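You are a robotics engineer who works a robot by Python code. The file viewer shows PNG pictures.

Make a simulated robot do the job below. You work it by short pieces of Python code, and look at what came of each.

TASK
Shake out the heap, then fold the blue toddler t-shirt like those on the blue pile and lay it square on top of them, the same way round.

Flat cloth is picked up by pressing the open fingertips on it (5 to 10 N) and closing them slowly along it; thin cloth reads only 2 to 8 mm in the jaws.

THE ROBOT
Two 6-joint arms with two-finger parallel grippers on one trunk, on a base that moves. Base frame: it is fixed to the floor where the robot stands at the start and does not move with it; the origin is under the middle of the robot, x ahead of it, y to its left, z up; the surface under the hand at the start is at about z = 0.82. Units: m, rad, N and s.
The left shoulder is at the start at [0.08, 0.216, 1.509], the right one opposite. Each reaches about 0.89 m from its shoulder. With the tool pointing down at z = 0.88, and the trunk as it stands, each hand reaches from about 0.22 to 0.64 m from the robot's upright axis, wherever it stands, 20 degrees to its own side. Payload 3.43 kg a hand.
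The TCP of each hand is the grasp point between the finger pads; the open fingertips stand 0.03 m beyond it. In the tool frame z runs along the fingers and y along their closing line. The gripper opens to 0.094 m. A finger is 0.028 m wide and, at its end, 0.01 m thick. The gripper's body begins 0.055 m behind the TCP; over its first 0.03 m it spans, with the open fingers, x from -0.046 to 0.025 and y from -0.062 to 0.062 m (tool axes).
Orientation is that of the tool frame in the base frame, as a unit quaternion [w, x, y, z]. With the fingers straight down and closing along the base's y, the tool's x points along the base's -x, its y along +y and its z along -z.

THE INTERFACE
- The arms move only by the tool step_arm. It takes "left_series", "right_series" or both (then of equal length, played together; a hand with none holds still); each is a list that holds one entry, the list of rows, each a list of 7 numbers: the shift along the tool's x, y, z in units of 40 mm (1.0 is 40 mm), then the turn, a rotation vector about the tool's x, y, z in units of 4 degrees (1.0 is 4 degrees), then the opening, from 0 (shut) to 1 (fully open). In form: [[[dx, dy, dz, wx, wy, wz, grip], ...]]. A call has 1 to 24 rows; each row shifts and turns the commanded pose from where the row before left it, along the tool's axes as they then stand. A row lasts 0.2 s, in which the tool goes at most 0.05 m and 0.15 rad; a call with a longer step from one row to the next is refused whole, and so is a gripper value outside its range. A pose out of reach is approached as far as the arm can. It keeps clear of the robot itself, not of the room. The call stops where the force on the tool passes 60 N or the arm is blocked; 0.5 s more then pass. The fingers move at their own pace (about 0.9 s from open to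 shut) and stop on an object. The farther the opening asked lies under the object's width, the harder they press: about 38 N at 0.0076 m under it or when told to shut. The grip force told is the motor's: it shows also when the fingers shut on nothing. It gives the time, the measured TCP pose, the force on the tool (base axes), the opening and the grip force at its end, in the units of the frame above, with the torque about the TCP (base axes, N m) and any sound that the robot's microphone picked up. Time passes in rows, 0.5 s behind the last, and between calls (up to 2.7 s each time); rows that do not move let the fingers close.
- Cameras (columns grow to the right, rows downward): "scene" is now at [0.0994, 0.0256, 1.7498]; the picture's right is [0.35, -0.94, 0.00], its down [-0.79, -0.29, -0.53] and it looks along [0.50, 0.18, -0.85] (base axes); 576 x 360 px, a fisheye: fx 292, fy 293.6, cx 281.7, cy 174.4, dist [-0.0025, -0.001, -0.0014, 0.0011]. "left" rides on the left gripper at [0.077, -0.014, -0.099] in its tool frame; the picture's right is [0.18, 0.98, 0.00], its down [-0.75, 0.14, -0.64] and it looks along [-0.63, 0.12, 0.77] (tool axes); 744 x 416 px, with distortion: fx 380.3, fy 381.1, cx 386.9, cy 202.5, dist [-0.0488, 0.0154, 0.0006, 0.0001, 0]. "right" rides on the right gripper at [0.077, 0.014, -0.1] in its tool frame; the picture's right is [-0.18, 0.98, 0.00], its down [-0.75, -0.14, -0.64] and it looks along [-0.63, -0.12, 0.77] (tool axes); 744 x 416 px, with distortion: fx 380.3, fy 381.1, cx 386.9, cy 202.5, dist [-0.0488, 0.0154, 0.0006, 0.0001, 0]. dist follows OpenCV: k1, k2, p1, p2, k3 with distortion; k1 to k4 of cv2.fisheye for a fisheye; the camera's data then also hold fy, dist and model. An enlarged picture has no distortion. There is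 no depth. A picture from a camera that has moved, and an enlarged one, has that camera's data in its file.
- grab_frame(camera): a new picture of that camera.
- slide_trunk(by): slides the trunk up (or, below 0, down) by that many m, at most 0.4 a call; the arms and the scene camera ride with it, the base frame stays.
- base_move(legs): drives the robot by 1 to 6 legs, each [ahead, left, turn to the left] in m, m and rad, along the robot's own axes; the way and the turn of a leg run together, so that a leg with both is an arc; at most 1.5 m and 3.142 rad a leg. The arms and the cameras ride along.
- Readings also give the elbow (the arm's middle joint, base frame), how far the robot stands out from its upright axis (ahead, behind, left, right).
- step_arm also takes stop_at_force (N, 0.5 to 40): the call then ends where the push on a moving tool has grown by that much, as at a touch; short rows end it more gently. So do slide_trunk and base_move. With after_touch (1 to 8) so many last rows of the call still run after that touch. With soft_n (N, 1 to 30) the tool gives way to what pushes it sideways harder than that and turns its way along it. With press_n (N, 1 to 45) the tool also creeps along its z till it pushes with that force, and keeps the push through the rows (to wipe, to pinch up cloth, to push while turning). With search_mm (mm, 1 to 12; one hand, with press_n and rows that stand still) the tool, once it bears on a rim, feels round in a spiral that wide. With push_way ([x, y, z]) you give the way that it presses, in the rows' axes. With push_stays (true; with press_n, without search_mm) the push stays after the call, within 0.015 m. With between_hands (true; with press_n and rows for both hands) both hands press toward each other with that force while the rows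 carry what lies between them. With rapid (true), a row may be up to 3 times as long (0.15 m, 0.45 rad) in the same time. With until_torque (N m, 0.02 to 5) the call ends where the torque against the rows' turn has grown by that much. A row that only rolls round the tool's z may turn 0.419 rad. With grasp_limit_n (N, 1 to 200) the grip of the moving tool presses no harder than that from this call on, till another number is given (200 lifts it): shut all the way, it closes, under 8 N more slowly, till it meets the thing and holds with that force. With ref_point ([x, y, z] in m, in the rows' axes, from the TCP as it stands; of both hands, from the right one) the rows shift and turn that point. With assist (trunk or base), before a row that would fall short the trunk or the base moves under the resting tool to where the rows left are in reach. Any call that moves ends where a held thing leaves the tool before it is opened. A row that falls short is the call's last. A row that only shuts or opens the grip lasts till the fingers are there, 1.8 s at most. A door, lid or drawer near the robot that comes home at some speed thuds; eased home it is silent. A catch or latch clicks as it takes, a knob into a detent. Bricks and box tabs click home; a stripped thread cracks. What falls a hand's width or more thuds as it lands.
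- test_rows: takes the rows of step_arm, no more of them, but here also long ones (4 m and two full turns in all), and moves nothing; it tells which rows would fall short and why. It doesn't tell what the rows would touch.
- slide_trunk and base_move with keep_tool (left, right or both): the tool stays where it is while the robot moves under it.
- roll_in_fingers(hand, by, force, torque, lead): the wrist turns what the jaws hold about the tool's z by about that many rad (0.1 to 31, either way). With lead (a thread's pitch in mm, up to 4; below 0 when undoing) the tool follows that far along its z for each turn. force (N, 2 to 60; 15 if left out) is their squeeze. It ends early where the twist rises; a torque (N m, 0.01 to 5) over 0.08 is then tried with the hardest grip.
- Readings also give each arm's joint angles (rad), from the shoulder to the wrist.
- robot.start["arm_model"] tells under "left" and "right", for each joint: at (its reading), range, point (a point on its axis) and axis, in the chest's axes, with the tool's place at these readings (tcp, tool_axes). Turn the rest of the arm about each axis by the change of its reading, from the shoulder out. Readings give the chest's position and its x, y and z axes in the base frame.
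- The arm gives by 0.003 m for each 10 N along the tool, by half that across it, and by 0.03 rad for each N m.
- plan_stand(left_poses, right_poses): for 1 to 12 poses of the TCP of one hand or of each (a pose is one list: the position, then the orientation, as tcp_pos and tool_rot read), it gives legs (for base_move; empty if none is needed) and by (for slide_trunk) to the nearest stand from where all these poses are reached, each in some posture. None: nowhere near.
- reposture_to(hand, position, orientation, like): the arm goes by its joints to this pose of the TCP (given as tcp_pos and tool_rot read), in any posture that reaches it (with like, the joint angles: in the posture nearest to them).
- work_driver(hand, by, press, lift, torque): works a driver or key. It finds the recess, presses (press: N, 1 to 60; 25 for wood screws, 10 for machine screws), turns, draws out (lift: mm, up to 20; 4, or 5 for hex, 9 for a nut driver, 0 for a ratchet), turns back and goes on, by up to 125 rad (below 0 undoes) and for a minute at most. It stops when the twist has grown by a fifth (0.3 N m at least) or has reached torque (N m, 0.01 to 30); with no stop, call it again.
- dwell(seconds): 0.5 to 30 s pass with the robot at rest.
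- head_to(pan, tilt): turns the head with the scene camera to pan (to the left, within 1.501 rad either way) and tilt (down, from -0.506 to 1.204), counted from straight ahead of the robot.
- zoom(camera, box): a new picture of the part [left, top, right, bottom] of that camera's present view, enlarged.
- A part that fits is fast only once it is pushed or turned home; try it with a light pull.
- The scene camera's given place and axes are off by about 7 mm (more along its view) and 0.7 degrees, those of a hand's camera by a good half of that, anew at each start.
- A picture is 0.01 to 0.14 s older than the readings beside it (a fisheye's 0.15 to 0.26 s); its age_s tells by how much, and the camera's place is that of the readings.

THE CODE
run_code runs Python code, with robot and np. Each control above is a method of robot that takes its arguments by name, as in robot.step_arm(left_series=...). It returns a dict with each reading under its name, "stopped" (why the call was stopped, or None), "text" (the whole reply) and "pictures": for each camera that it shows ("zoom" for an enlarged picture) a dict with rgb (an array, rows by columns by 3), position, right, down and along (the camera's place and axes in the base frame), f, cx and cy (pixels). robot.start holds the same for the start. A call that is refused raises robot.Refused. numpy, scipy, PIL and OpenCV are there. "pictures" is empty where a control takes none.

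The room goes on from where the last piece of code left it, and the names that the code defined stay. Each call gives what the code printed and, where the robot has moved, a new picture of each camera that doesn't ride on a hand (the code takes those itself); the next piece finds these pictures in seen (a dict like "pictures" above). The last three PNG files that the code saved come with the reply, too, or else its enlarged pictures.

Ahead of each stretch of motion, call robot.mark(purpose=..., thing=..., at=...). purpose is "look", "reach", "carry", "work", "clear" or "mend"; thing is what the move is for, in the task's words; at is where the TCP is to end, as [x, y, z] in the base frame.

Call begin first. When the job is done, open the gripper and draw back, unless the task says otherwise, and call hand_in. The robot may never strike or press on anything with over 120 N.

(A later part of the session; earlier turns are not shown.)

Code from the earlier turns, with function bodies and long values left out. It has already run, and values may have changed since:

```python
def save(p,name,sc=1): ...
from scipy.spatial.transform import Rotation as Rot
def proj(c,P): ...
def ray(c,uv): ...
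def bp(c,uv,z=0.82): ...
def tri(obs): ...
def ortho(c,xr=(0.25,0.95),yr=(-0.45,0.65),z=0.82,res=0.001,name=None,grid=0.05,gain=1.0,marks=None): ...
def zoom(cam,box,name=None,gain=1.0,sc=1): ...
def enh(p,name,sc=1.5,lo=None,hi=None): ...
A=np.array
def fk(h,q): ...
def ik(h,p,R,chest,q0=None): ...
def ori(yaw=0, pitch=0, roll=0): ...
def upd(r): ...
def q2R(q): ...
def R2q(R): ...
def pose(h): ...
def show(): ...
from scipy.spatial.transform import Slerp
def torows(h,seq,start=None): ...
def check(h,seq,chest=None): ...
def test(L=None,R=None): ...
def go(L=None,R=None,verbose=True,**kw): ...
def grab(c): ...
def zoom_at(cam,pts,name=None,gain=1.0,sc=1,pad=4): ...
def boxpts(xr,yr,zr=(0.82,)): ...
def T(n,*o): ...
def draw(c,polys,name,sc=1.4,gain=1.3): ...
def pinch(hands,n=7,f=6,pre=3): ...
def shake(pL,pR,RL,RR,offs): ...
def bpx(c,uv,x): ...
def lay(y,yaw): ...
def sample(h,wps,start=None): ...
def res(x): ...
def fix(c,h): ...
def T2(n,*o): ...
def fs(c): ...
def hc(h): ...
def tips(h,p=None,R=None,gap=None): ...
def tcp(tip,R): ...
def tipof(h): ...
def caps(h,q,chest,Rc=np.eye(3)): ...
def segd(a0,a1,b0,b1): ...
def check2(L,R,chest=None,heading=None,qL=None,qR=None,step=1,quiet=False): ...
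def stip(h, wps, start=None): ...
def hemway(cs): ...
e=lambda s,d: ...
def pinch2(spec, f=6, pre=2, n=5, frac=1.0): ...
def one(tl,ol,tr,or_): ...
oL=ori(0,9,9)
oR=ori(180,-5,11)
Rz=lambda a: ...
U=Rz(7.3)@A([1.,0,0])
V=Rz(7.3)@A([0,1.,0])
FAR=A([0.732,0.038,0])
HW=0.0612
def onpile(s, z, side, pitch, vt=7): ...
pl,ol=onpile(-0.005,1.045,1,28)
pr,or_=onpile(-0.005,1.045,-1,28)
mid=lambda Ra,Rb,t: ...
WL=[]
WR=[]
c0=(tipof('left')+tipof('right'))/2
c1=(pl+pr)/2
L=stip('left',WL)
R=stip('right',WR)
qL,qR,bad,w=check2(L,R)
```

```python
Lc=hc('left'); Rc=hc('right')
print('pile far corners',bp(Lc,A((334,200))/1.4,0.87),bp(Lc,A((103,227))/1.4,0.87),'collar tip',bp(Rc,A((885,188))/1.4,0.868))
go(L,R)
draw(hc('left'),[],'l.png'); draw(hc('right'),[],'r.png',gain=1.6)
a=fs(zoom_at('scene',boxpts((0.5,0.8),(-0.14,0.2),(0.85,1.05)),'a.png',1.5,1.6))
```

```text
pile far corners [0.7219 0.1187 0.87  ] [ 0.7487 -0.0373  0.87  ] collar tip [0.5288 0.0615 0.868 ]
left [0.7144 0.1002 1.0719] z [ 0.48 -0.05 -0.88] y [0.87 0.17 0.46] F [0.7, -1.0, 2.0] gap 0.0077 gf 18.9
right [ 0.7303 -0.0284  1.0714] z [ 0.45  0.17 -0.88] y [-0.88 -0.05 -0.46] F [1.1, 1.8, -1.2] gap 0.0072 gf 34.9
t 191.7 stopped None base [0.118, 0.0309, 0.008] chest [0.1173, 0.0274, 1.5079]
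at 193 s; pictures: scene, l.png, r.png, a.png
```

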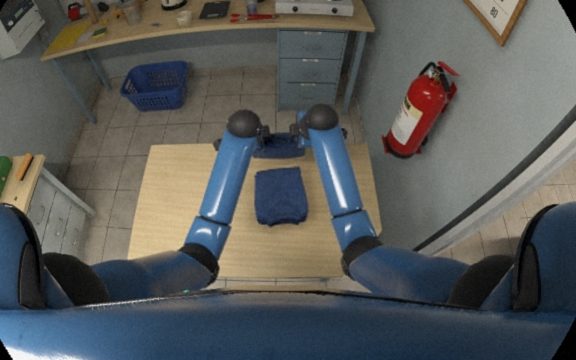

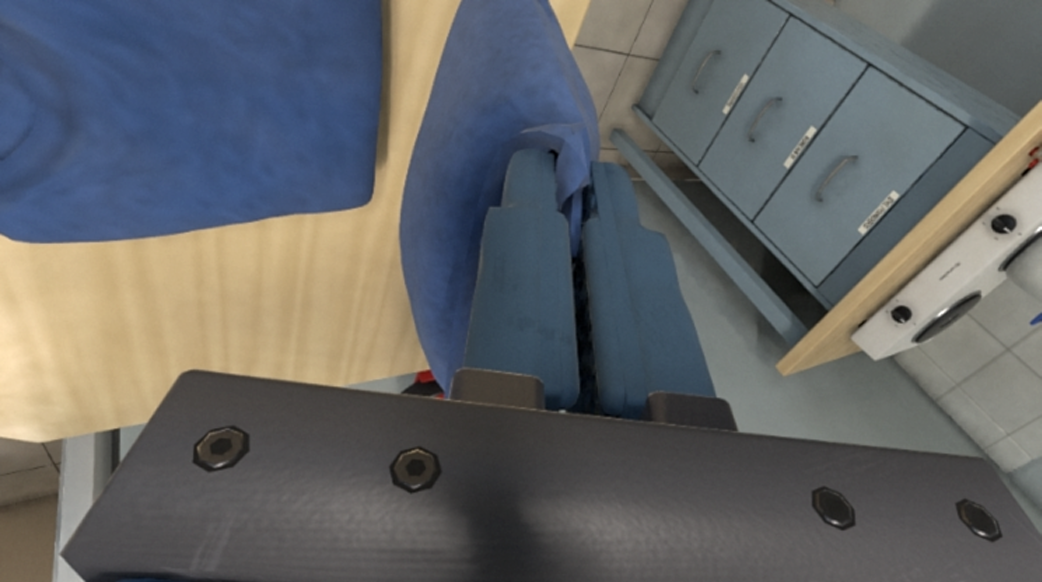

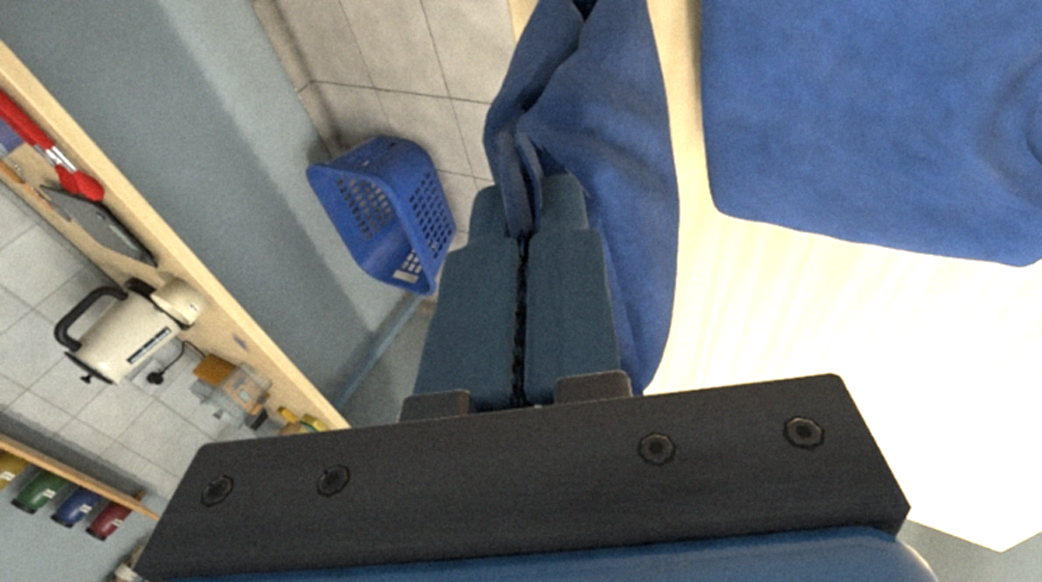

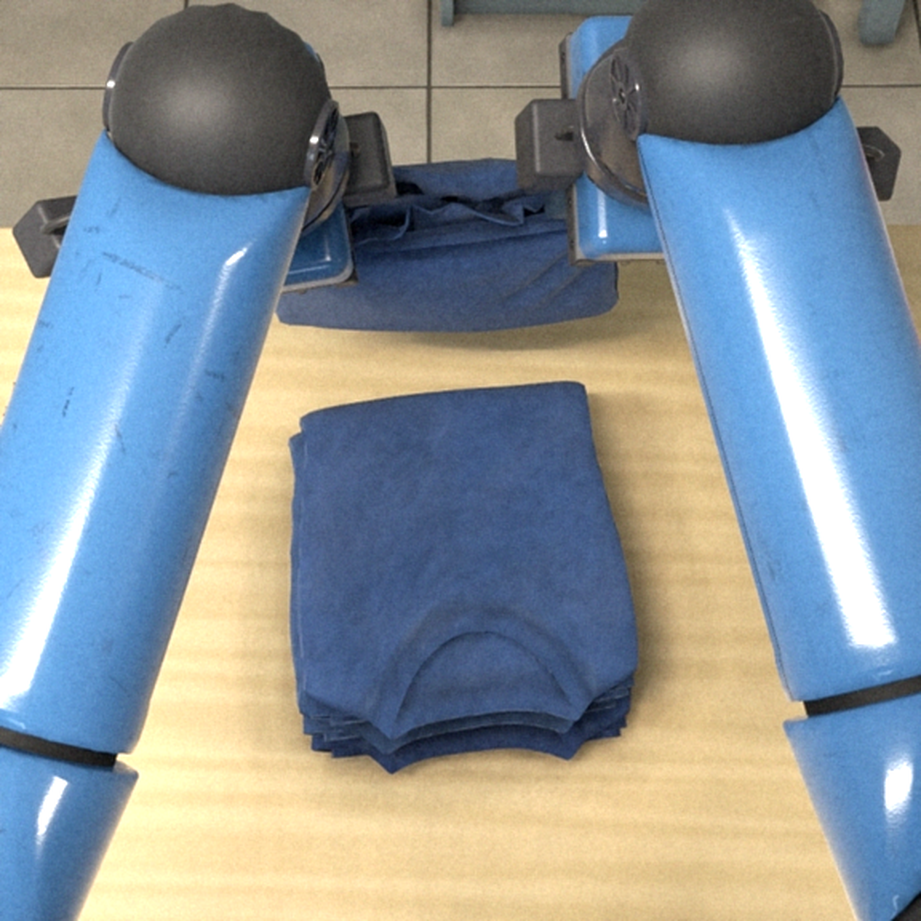

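```python
PILE0=a
Lc=hc('left'); Rc=hc('right')
for uv in [(280,322),(450,332),(618,305)]: print('bottom',bpx(a,A(uv)/1.6,0.74+(uv[0]-450)*0.00006))
T('farR',(Lc,(372,203),1.4),(a,(582,383),1.6)); T('farL',(Rc,(717,210),1.4),(a,(302,418),1.6))
print('outline',[bp(a,A(u)/1.6,0.87)[:2].round(3) for u in[(302,418),(582,383),(637,668),(577,722),(393,738),(305,690)]])
WL=[];WR=[]
for n,s,z,pit in[(3,0.008,1.012,28),(3,0.048,0.972,26),(3,0.088,0.935,24),(3,0.120,0.905,22),(3,0.137,0.888,20)]:
    p,o=onpile(s,z,1,pit); WL.append((n,p,o,0)); p,o=onpile(s,z,-1,pit); WR.append((n,p,o,0))
L=stip('left',WL); R=stip('right',WR); qL,qR,bad,w=check2(L,R); test(L,R); print(WL[-1][1],WR[-1][1])
```

```text
bottom [0.7298 0.119  0.943 ]
bottom [0.74   0.0328 0.9185]
bottom [ 0.7501 -0.0545  0.9295]
farR [ 0.7414 -0.0396  0.8723] [(-3.9, -2.2), (1.2, -4.2)]
farL [0.7173 0.1136 0.872 ] [(2.8, -1.3), (-1.2, -2.8)]
outline [array([0.716, 0.113]), array([ 0.739, -0.039]), array([ 0.572, -0.062]), array([ 0.543, -0.031]), array([0.535, 0.059]), array([0.559, 0.103])]
n 15 step 0.020 turn 0.012 dq 0.04 bad [] clear (0.019, 2, 'box', 'box') qL [-0.45 -0.03  0.    1.6  -0.09 -1.21 -0.96] qR [-0.32 -0.02  0.    1.59  0.05 -1.2  -1.36]
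every row is in reach
[0.5883 0.0813 0.888 ] [ 0.6039 -0.0401  0.888 ]
at 195 s; pictures: scene
```

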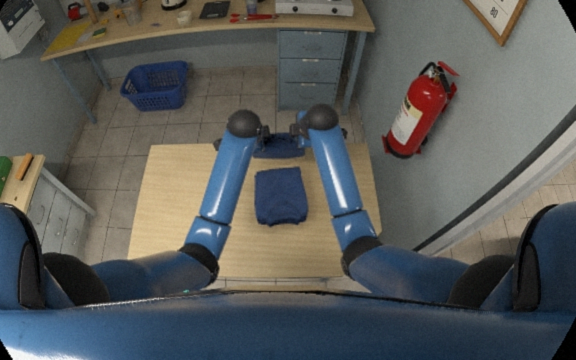

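```python
FAR=A([0.7305,0.041,0])
WL=[];WR=[]
for n,s,z,pit in[(4,0.004,1.003,28),(3,0.044,0.965,26),(3,0.084,0.930,24),(3,0.116,0.903,22),(3,0.135,0.888,20)]:
    p,o=onpile(s,z,1,pit); WL.append((n,p,o,0)); p,o=onpile(s,z,-1,pit); WR.append((n,p,o,0))
L=stip('left',WL); R=stip('right',WR); qL,qR,bad,w=check2(L,R)
if not bad:
    go(L,R)
    Lc=hc('left'); Rc=hc('right'); draw(Lc,[],'l.png'); draw(Rc,[],'r.png',gain=1.5)
    a=fs(zoom_at('scene',boxpts((0.5,0.8),(-0.14,0.2),(0.85,1.05)),'a.png',1.5,1.6))
```

```text
n 16 step 0.020 turn 0.012 dq 0.04 bad [] clear (0.019, 2, 'box', 'box') qL [-0.44 -0.04  0.    1.61 -0.09 -1.21 -0.97] qR [-0.33 -0.02  0.    1.58  0.05 -1.2  -1.35]
left [0.5809 0.0871 0.9193] z [ 0.37 -0.07 -0.93] y [0.92 0.16 0.35] F [4.4, 0.9, 8.5] gap 0.008 gf 20.9
right [ 0.5967 -0.0401  0.9207] z [ 0.35  0.16 -0.92] y [-0.93 -0.08 -0.36] F [5.6, 1.0, 10.8] gap 0.0078 gf 37.4
t 198.6 stopped None base [0.1182, 0.031, 0.008] chest [0.1167, 0.0278, 1.5081]
at 199 s; pictures: scene, l.png, r.png, a.png
```

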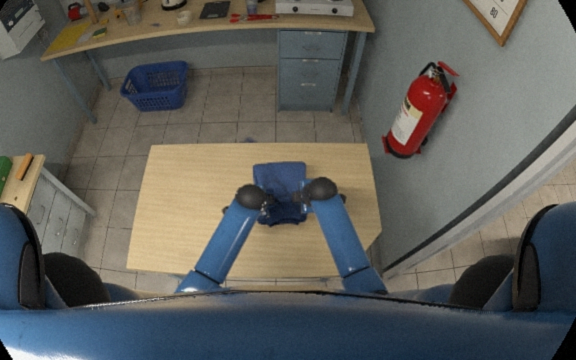

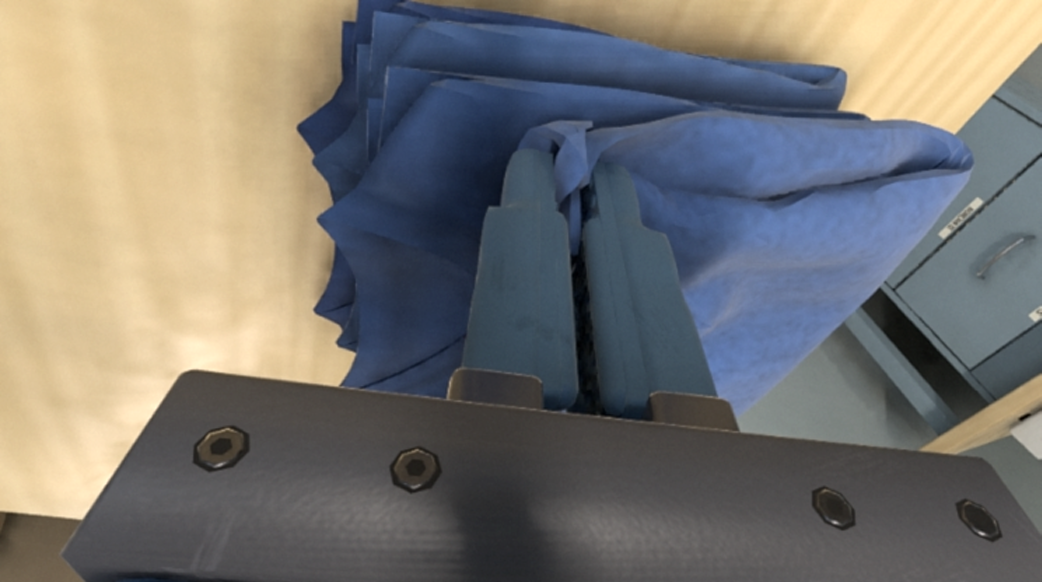

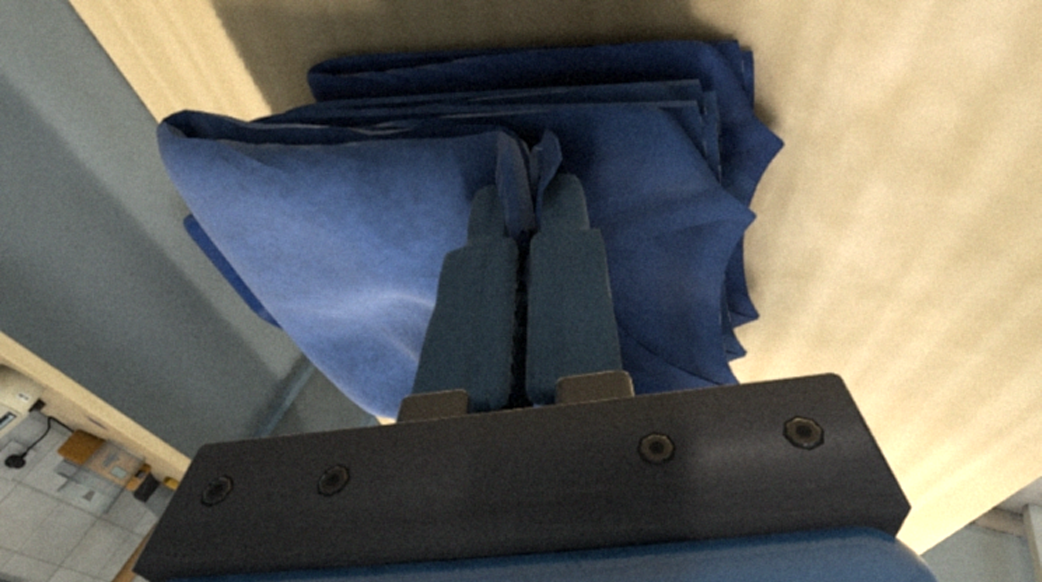

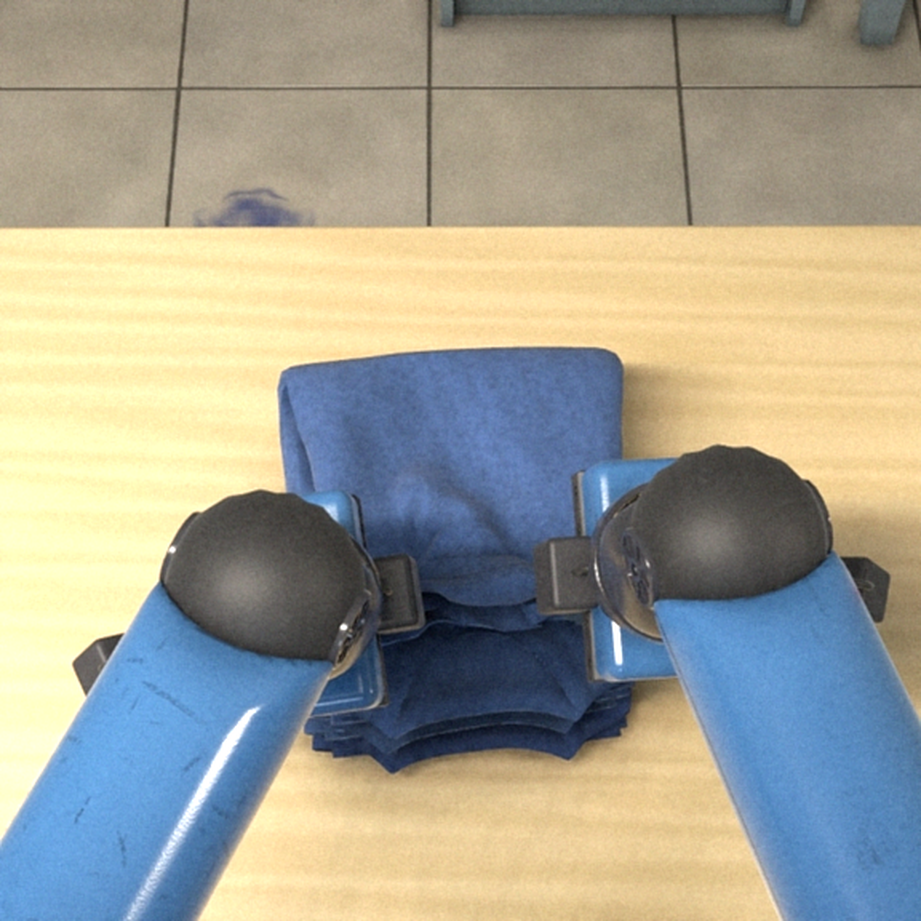

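```python
T('my farL',(Lc,(970,160),1.4),(a,(284,372),1.6)); T('my farR',(Rc,(160,137),1.4),(a,(618,356),1.6))
T('pile tipL',(Lc,(318,218),1.4),(a,(393,738),1.6)); T('pile tipR',(Rc,(755,213),1.4),(a,(577,722),1.6))
print(tipof('left'),tipof('right'))
b=fix(zoom('left',[300,50,520,250],'b.png',1.5,1.6),'left'); c=fix(zoom('right',[260,60,480,260],'c.png',1.8,1.6),'right')
d=fs(zoom_at('scene',boxpts((0.53,0.66),(-0.05,0.09),(0.89,)),'d.png',1.8,1.5))
```

```text
my farL [0.7261 0.1214 0.9008] [(-1.7, 0.9), (-0.7, -0.3)]
my farR [ 0.7355 -0.0545  0.9008] [(-4.0, -1.5), (-1.4, 1.3)]
pile tipL [0.536  0.0592 0.8699] [(-3.9, -1.8), (0.5, -1.8)]
pile tipR [ 0.5462 -0.0301  0.8684] [(5.9, -2.2), (-1.2, -2.8)]
[0.5919 0.085  0.8915] [ 0.6071 -0.0352  0.893 ]
at 199 s; pictures: b.png, c.png, d.png
```

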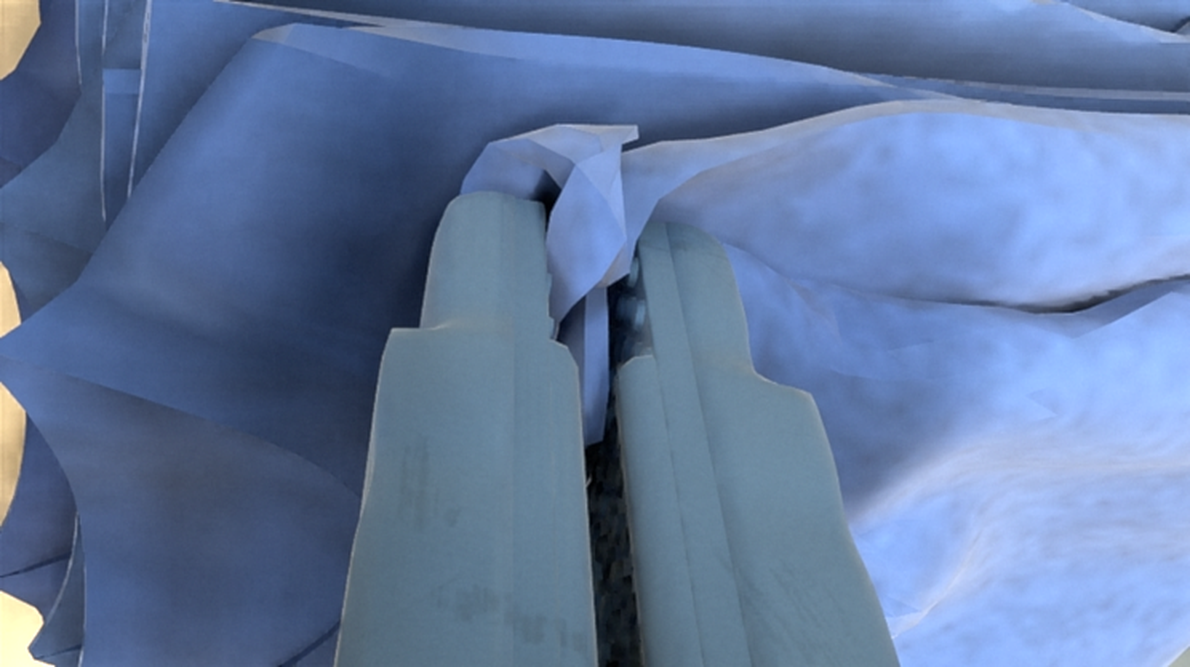

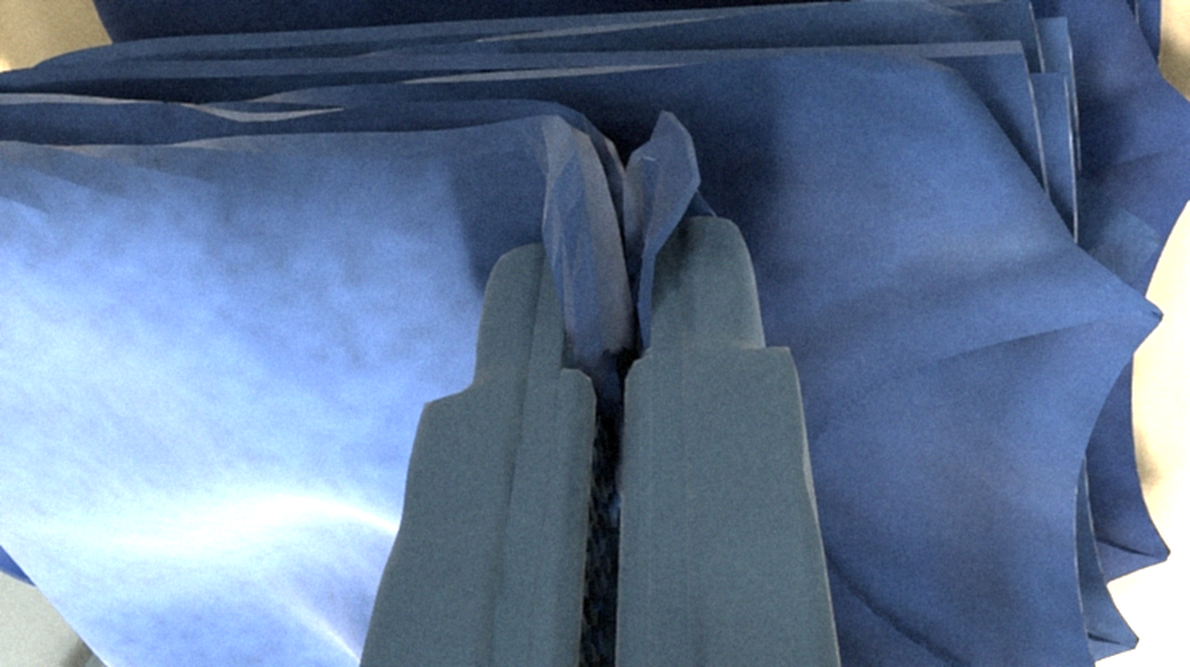

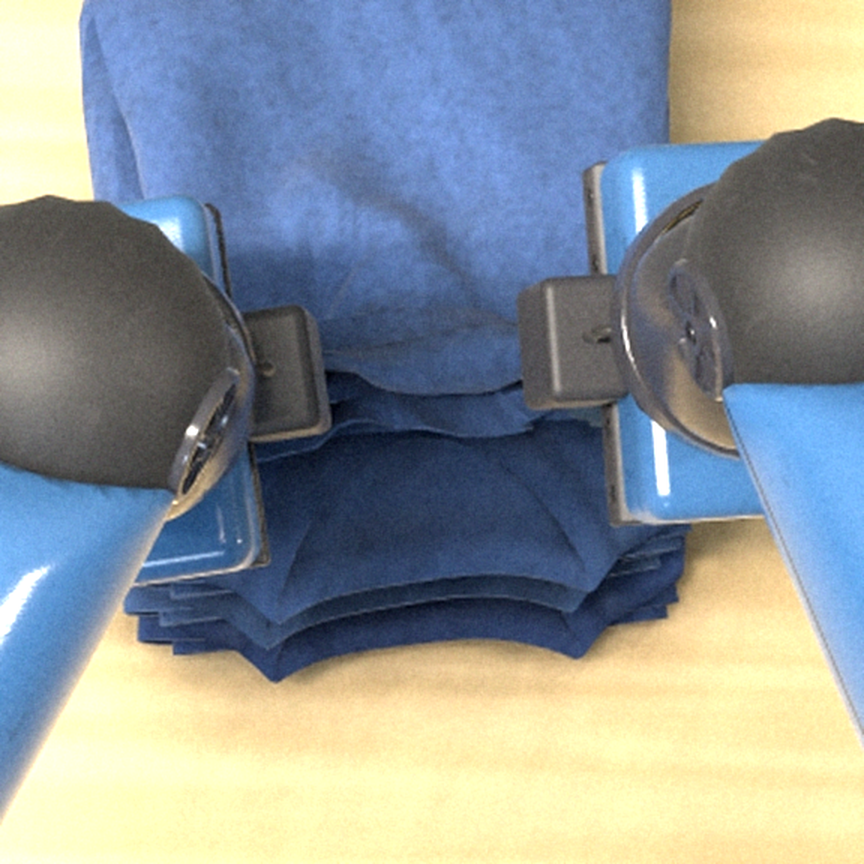

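```python
pl=tipof('left')-U*0.009-V*0.003; pl[2]=0.897; pr=tipof('right')-U*0.002-V*0.004; pr[2]=0.897
ol=Rz(7.3)@ori(-90,14,-7); or_=Rz(7.3)@ori(90,14,7)
L=stip('left',[(3,pl,ol,0)]); R=stip('right',[(3,pr,or_,0)])
check2(L,R); go(L,R)
robot.mark(purpose='clear',thing='folded t-shirt on the pile',at=list(pl-U*0.015+[0,0,0.03]))
ol=Rz(7.3)@ori(-90,8,-7); or_=Rz(7.3)@ori(90,8,7)
L=stip('left',[(1,None,None,0.2),(1,None,None,0.22),(3,pl-U*0.014,ol,0.45)]); R=stip('right',[(1,None,None,0.2),(1,None,None,0.22),(3,pr-U*0.014,or_,0.45)])
check2(L,R); go(L,R)
Lc=hc('left'); Rc=hc('right'); draw(Lc,[],'l.png'); draw(Rc,[],'r.png',gain=1.6)
d=fs(zoom_at('scene',boxpts((0.52,0.76),(-0.08,0.14),(0.89,)),'d.png',1.7,1.6))
```

```text
n 3 step 0.004 turn 0.043 dq 0.05 bad [] clear (0.021, 0, 'box', 'box') qL [-0.42  0.01  0.    1.61 -0.02 -1.34 -1.02] qR [-0.3   0.05  0.    1.56  0.07 -1.35 -1.38]
left [0.5735 0.0842 0.9235] z [ 0.24 -0.09 -0.97] y [0.96 0.15 0.23] F [2.9, -0.6, 2.1] gap 0.0077 gf 19.0
right [ 0.5974 -0.0441  0.9243] z [ 0.21  0.15 -0.97] y [-0.97 -0.09 -0.23] F [3.4, 2.3, 5.2] gap 0.0074 gf 36.2
t 199.7 stopped None base [0.118, 0.0309, 0.008] chest [0.1166, 0.0277, 1.5079]
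n 5 step 0.005 turn 0.031 dq 0.04 bad [] clear (0.023, 4, 'box', 'box') qL [-0.4   0.03  0.    1.6   0.04 -1.45 -1.04] qR [-0.3   0.07  0.    1.55  0.1  -1.46 -1.39]
left [0.5648 0.0816 0.9253] z [ 0.15 -0.1  -0.98] y [0.98 0.14 0.14] F [2.0, -0.6, 0.7] gap 0.0427 gf 0.1
right [ 0.5875 -0.0459  0.9232] z [ 0.11  0.14 -0.98] y [-0.98 -0.12 -0.13] F [1.4, 0.1, -0.8] gap 0.0419 gf 0.0
t 206.9 stopped None base [0.118, 0.0309, 0.008] chest [0.1172, 0.0272, 1.5079]
at 207 s; pictures: scene, l.png, r.png, d.png
```

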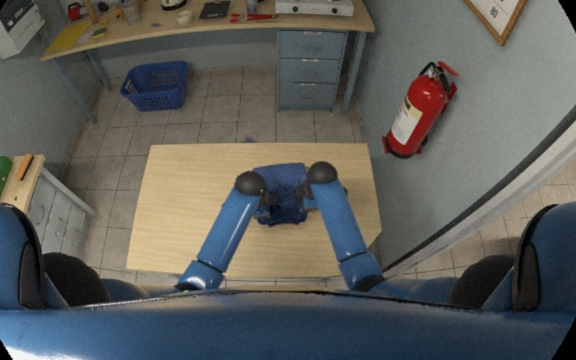

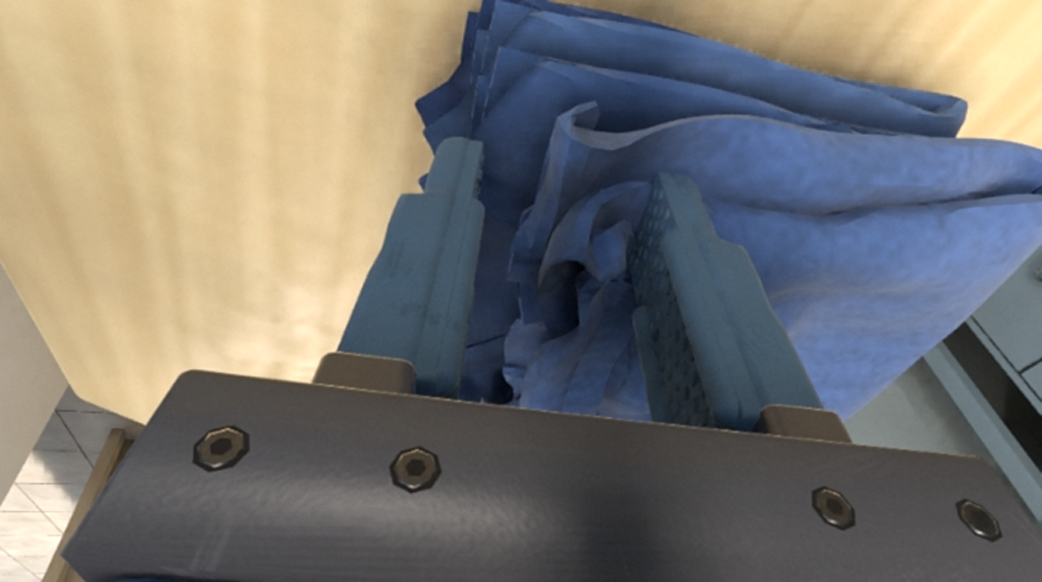

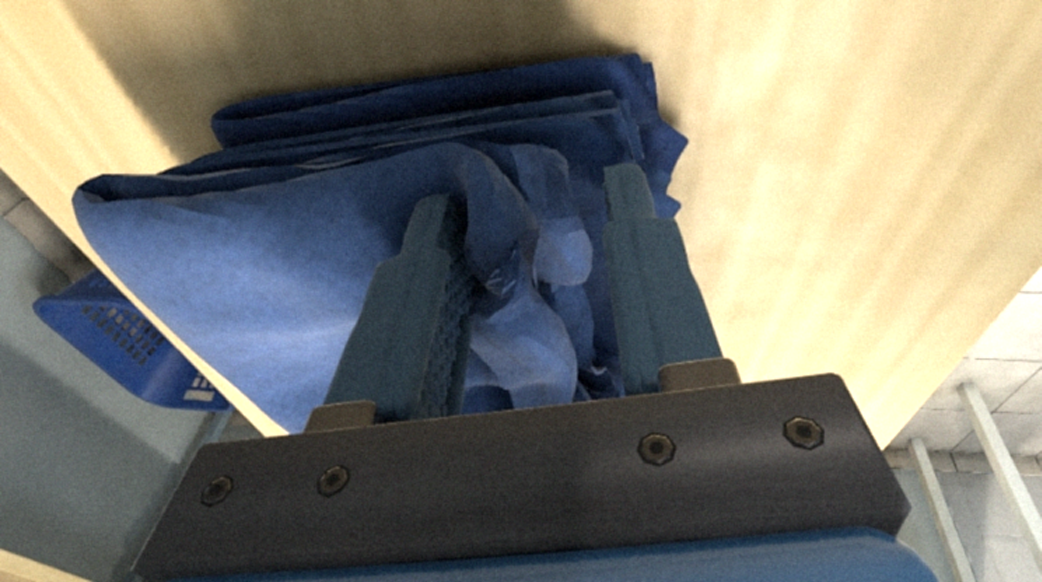

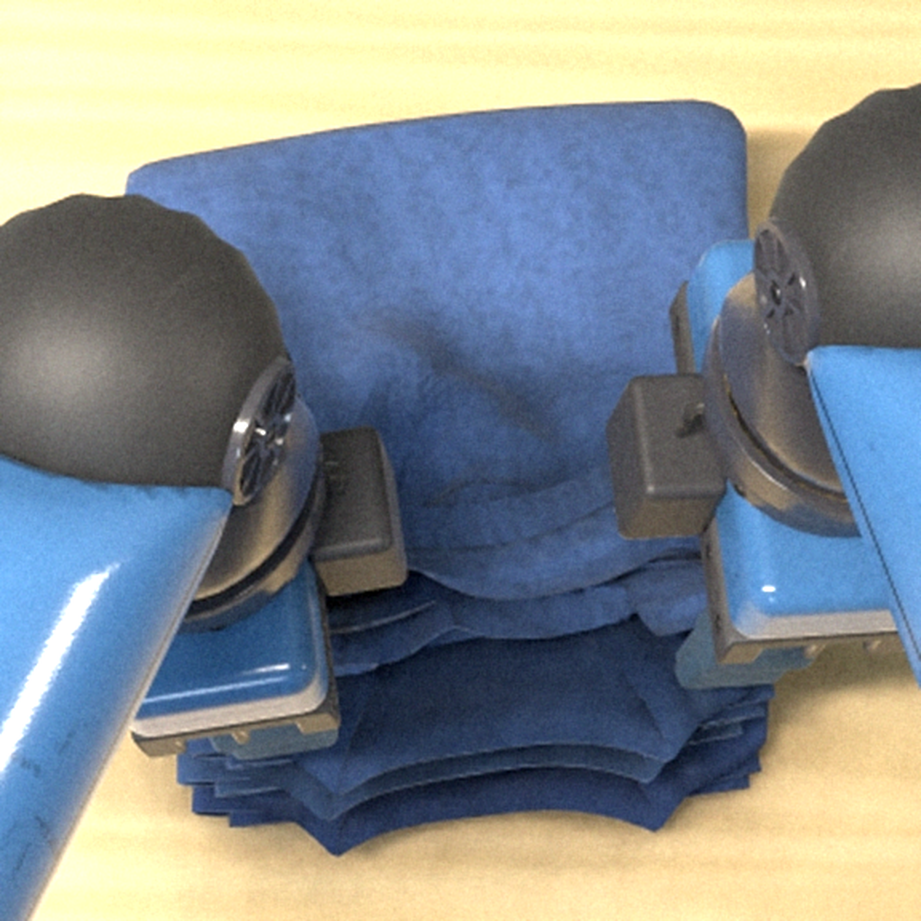

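```python
robot.mark(purpose='work',thing='stroke the collar of the folded t-shirt flat',at=list(tipof('left')-U*0.03+[0,0,0.033]))
pl=tipof('left')-U*0.026; pr=tipof('right')-U*0.026; pl[2]=0.899; pr[2]=0.899
L=stip('left',[(5,pl,None,0.45)]); R=stip('right',[(5,pr,None,0.45)])
check2(L,R); go(L,R)
Lc=hc('left'); Rc=hc('right'); draw(Lc,[],'l.png'); draw(Rc,[],'r.png',gain=1.6)
d=fs(zoom_at('scene',boxpts((0.52,0.76),(-0.08,0.14),(0.89,)),'d.png',1.7,1.6))
```

```text
n 5 step 0.007 turn 0.000 dq 0.03 bad [] clear (0.022, 0, 'box', 'box') qL [-0.44 -0.03  0.    1.67  0.02 -1.46 -1.  ] qR [-0.31  0.    0.    1.63  0.1  -1.49 -1.38]
left [0.5384 0.0788 0.9285] z [ 0.15 -0.1  -0.98] y [0.98 0.14 0.14] F [0.0, 0.2, 1.7] gap 0.0427 gf 0.6
right [ 0.5617 -0.0497  0.9284] z [ 0.11  0.14 -0.98] y [-0.99 -0.11 -0.13] F [1.6, -0.6, -0.9] gap 0.0419 gf 0.3
t 208.2 stopped None base [0.118, 0.0309, 0.008] chest [0.1169, 0.0272, 1.5079]
at 209 s; pictures: scene, l.png, r.png, d.png
```

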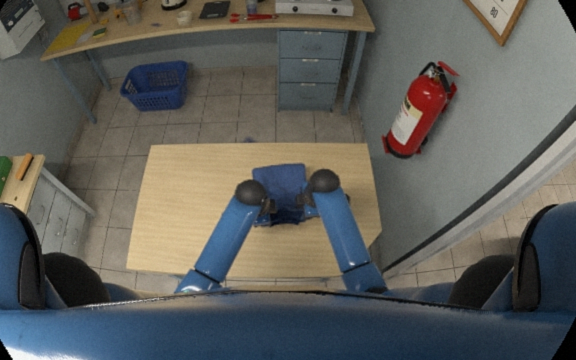

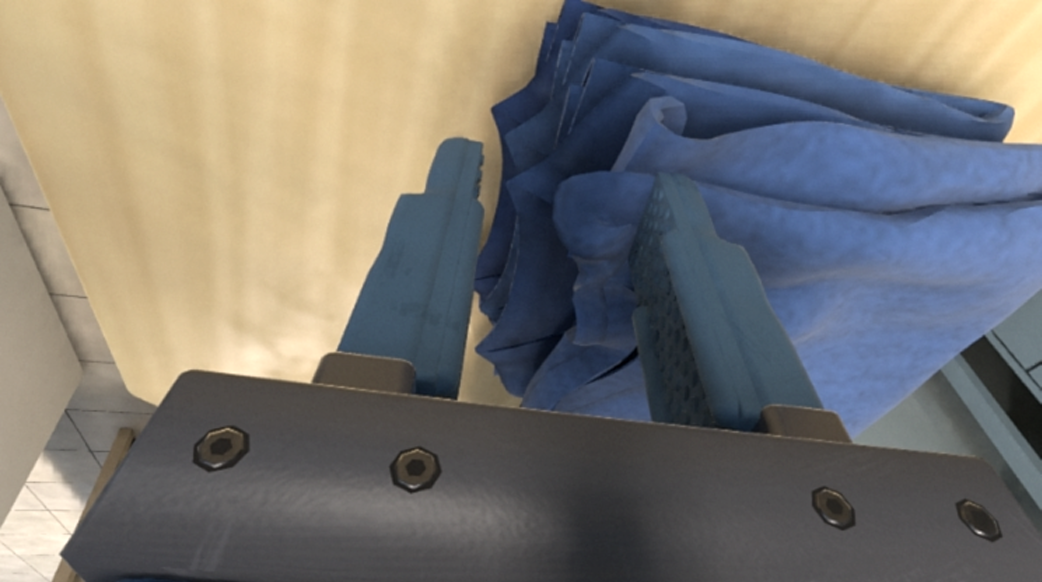

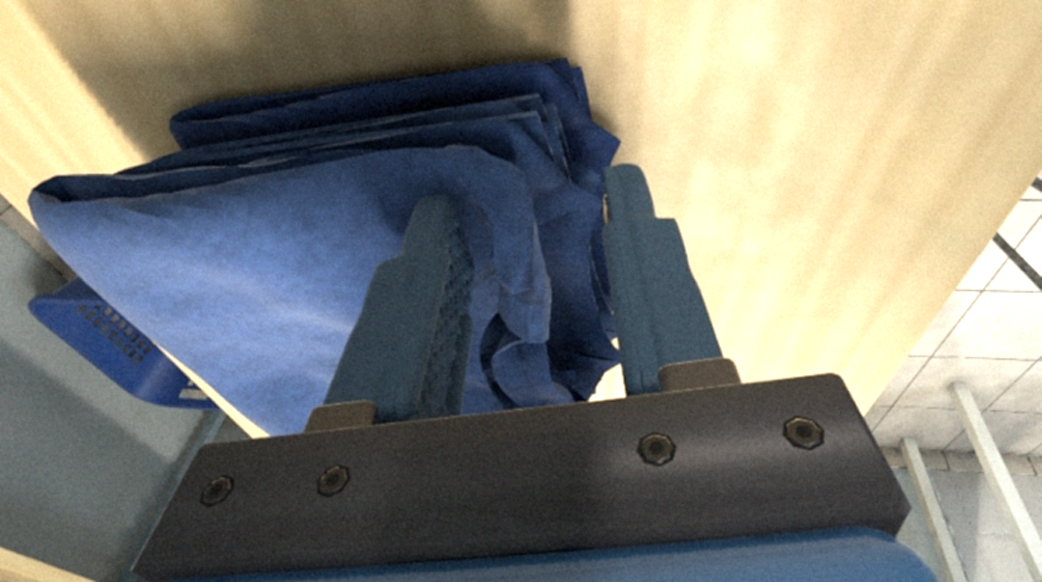

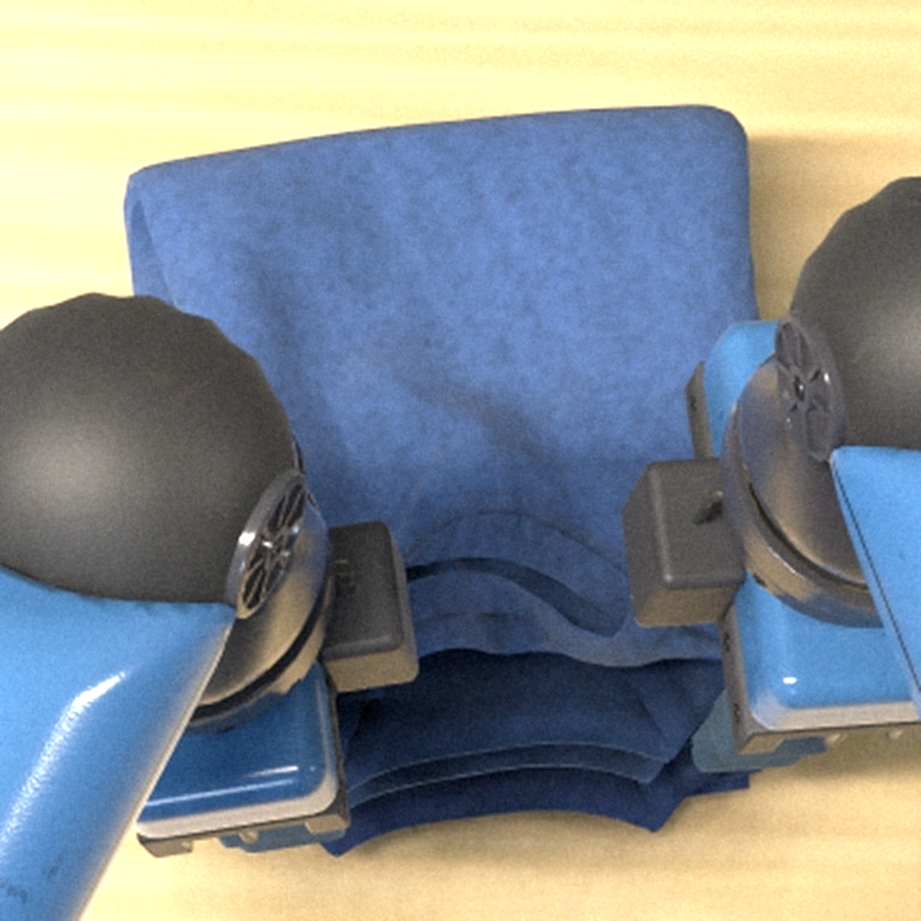

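```python
pl=tipof('left'); pr=tipof('right')
def seq(p,side):
    q=p-U*0.036; q[2]=0.895
    return [(6,q,None,0.45),(3,q-U*0.02+V*side*0.012+[0,0,0.025],None,0.5),(5,q-U*0.04+V*side*0.09+[0,0,0.055],Rz(7.3)@ori(-90*side,12,-4*side),0.6)]
L=stip('left',seq(pl,1)); R=stip('right',seq(pr,-1))
_,_,bad,w=check2(L,R)
if not bad: go(L,R)
Lc=hc('left'); Rc=hc('right'); draw(Lc,[],'l.png'); draw(Rc,[],'r.png',gain=1.6)
d=fs(zoom_at('scene',boxpts((0.50,0.76),(-0.09,0.15),(0.89,)),'d.png',1.7,1.8))
```

```text
n 14 step 0.022 turn 0.019 dq 0.06 bad [] clear (0.022, 3, 'box', 'box') qL [-0.36 -0.36  0.    2.12 -0.04 -1.54 -1.08] qR [-0.08 -0.27  0.    2.05  0.08 -1.58 -1.6 ]
left [0.4504 0.1563 0.9798] z [ 0.21 -0.05 -0.98] y [0.97 0.14 0.2 ] F [-0.1, -0.4, 0.0] gap 0.0566 gf 0.1
right [ 0.4948 -0.1468  0.9797] z [ 0.2   0.09 -0.98] y [-0.97 -0.11 -0.21] F [0.3, 1.2, -0.3] gap 0.0558 gf 0.0
t 212.0 stopped None base [0.118, 0.0309, 0.008] chest [0.117, 0.0273, 1.5079]
at 212 s; pictures: scene, l.png, r.png, d.png
```

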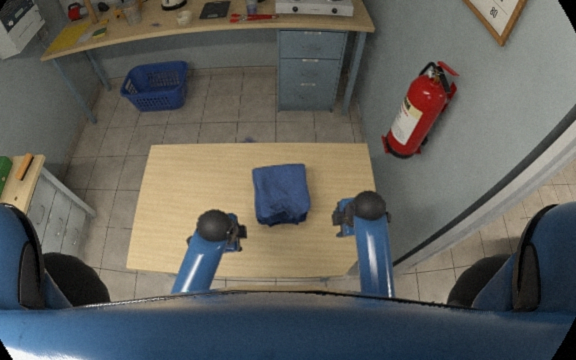

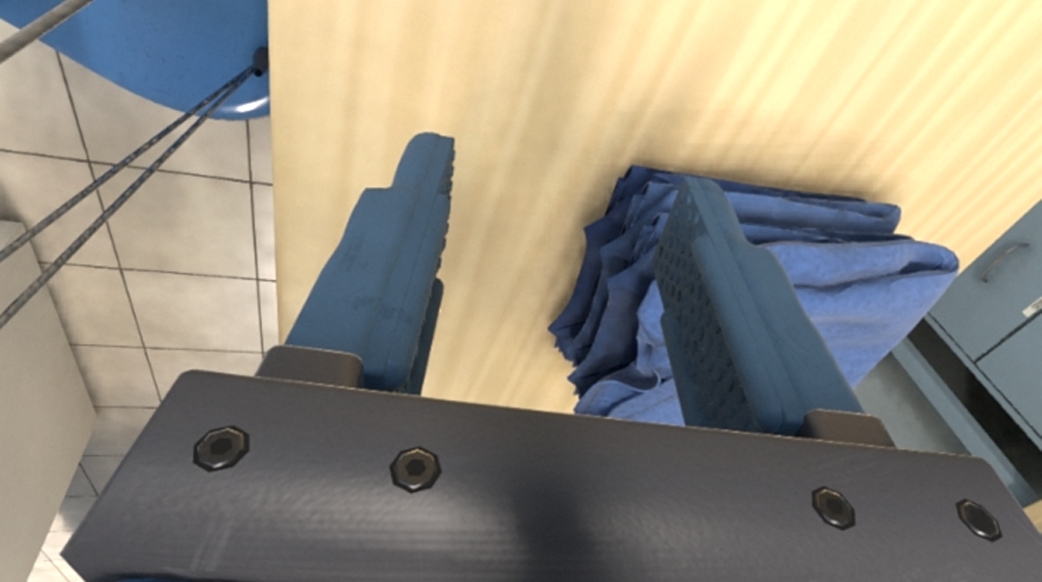

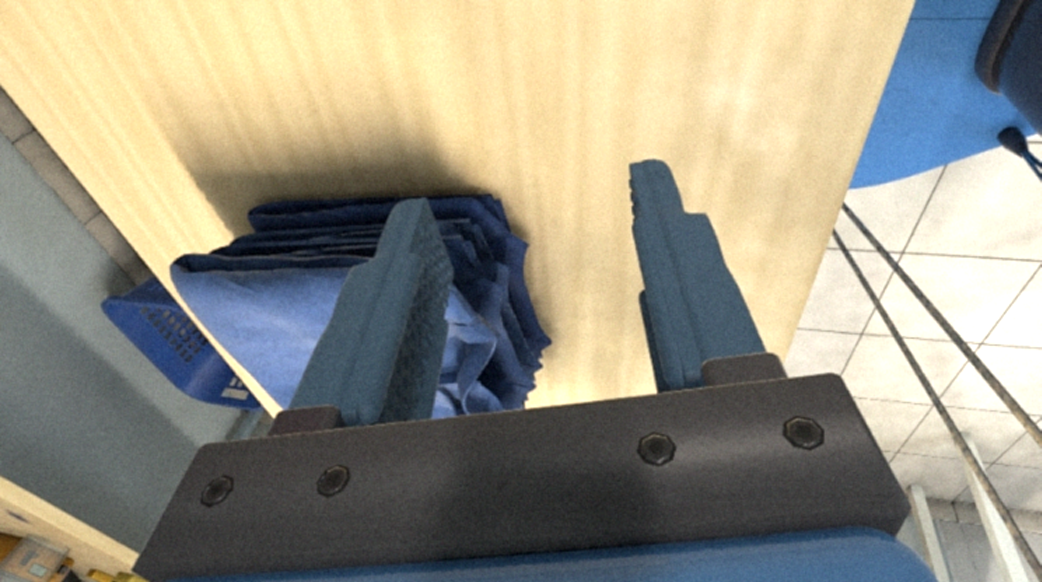

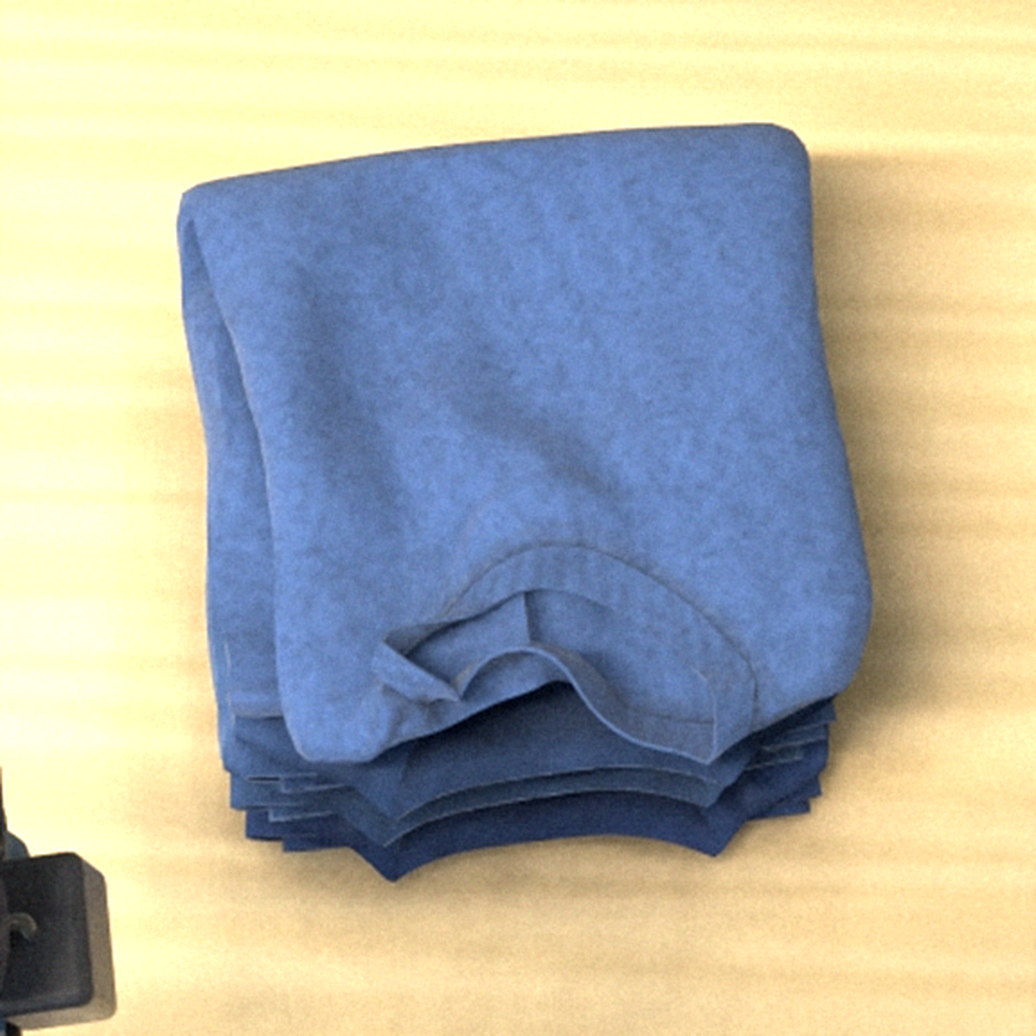

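```python
OUT=[[0.716,0.113],[0.739,-0.039],[0.572,-0.062],[0.543,-0.031],[0.535,0.059],[0.559,0.103]]
ortho(d,xr=(0.50,0.77),yr=(-0.10,0.15),z=0.898,res=0.0003,name='o.png',gain=1.6,marks=OUT)
b=fix(zoom('right',[270,170,420,310],'b.png',1.7,1.6),'right'); c=fix(zoom('left',[390,170,520,310],'c.png',1.5,1.6),'left')
```

```text
at 212 s; pictures: o.png, b.png, c.png
```

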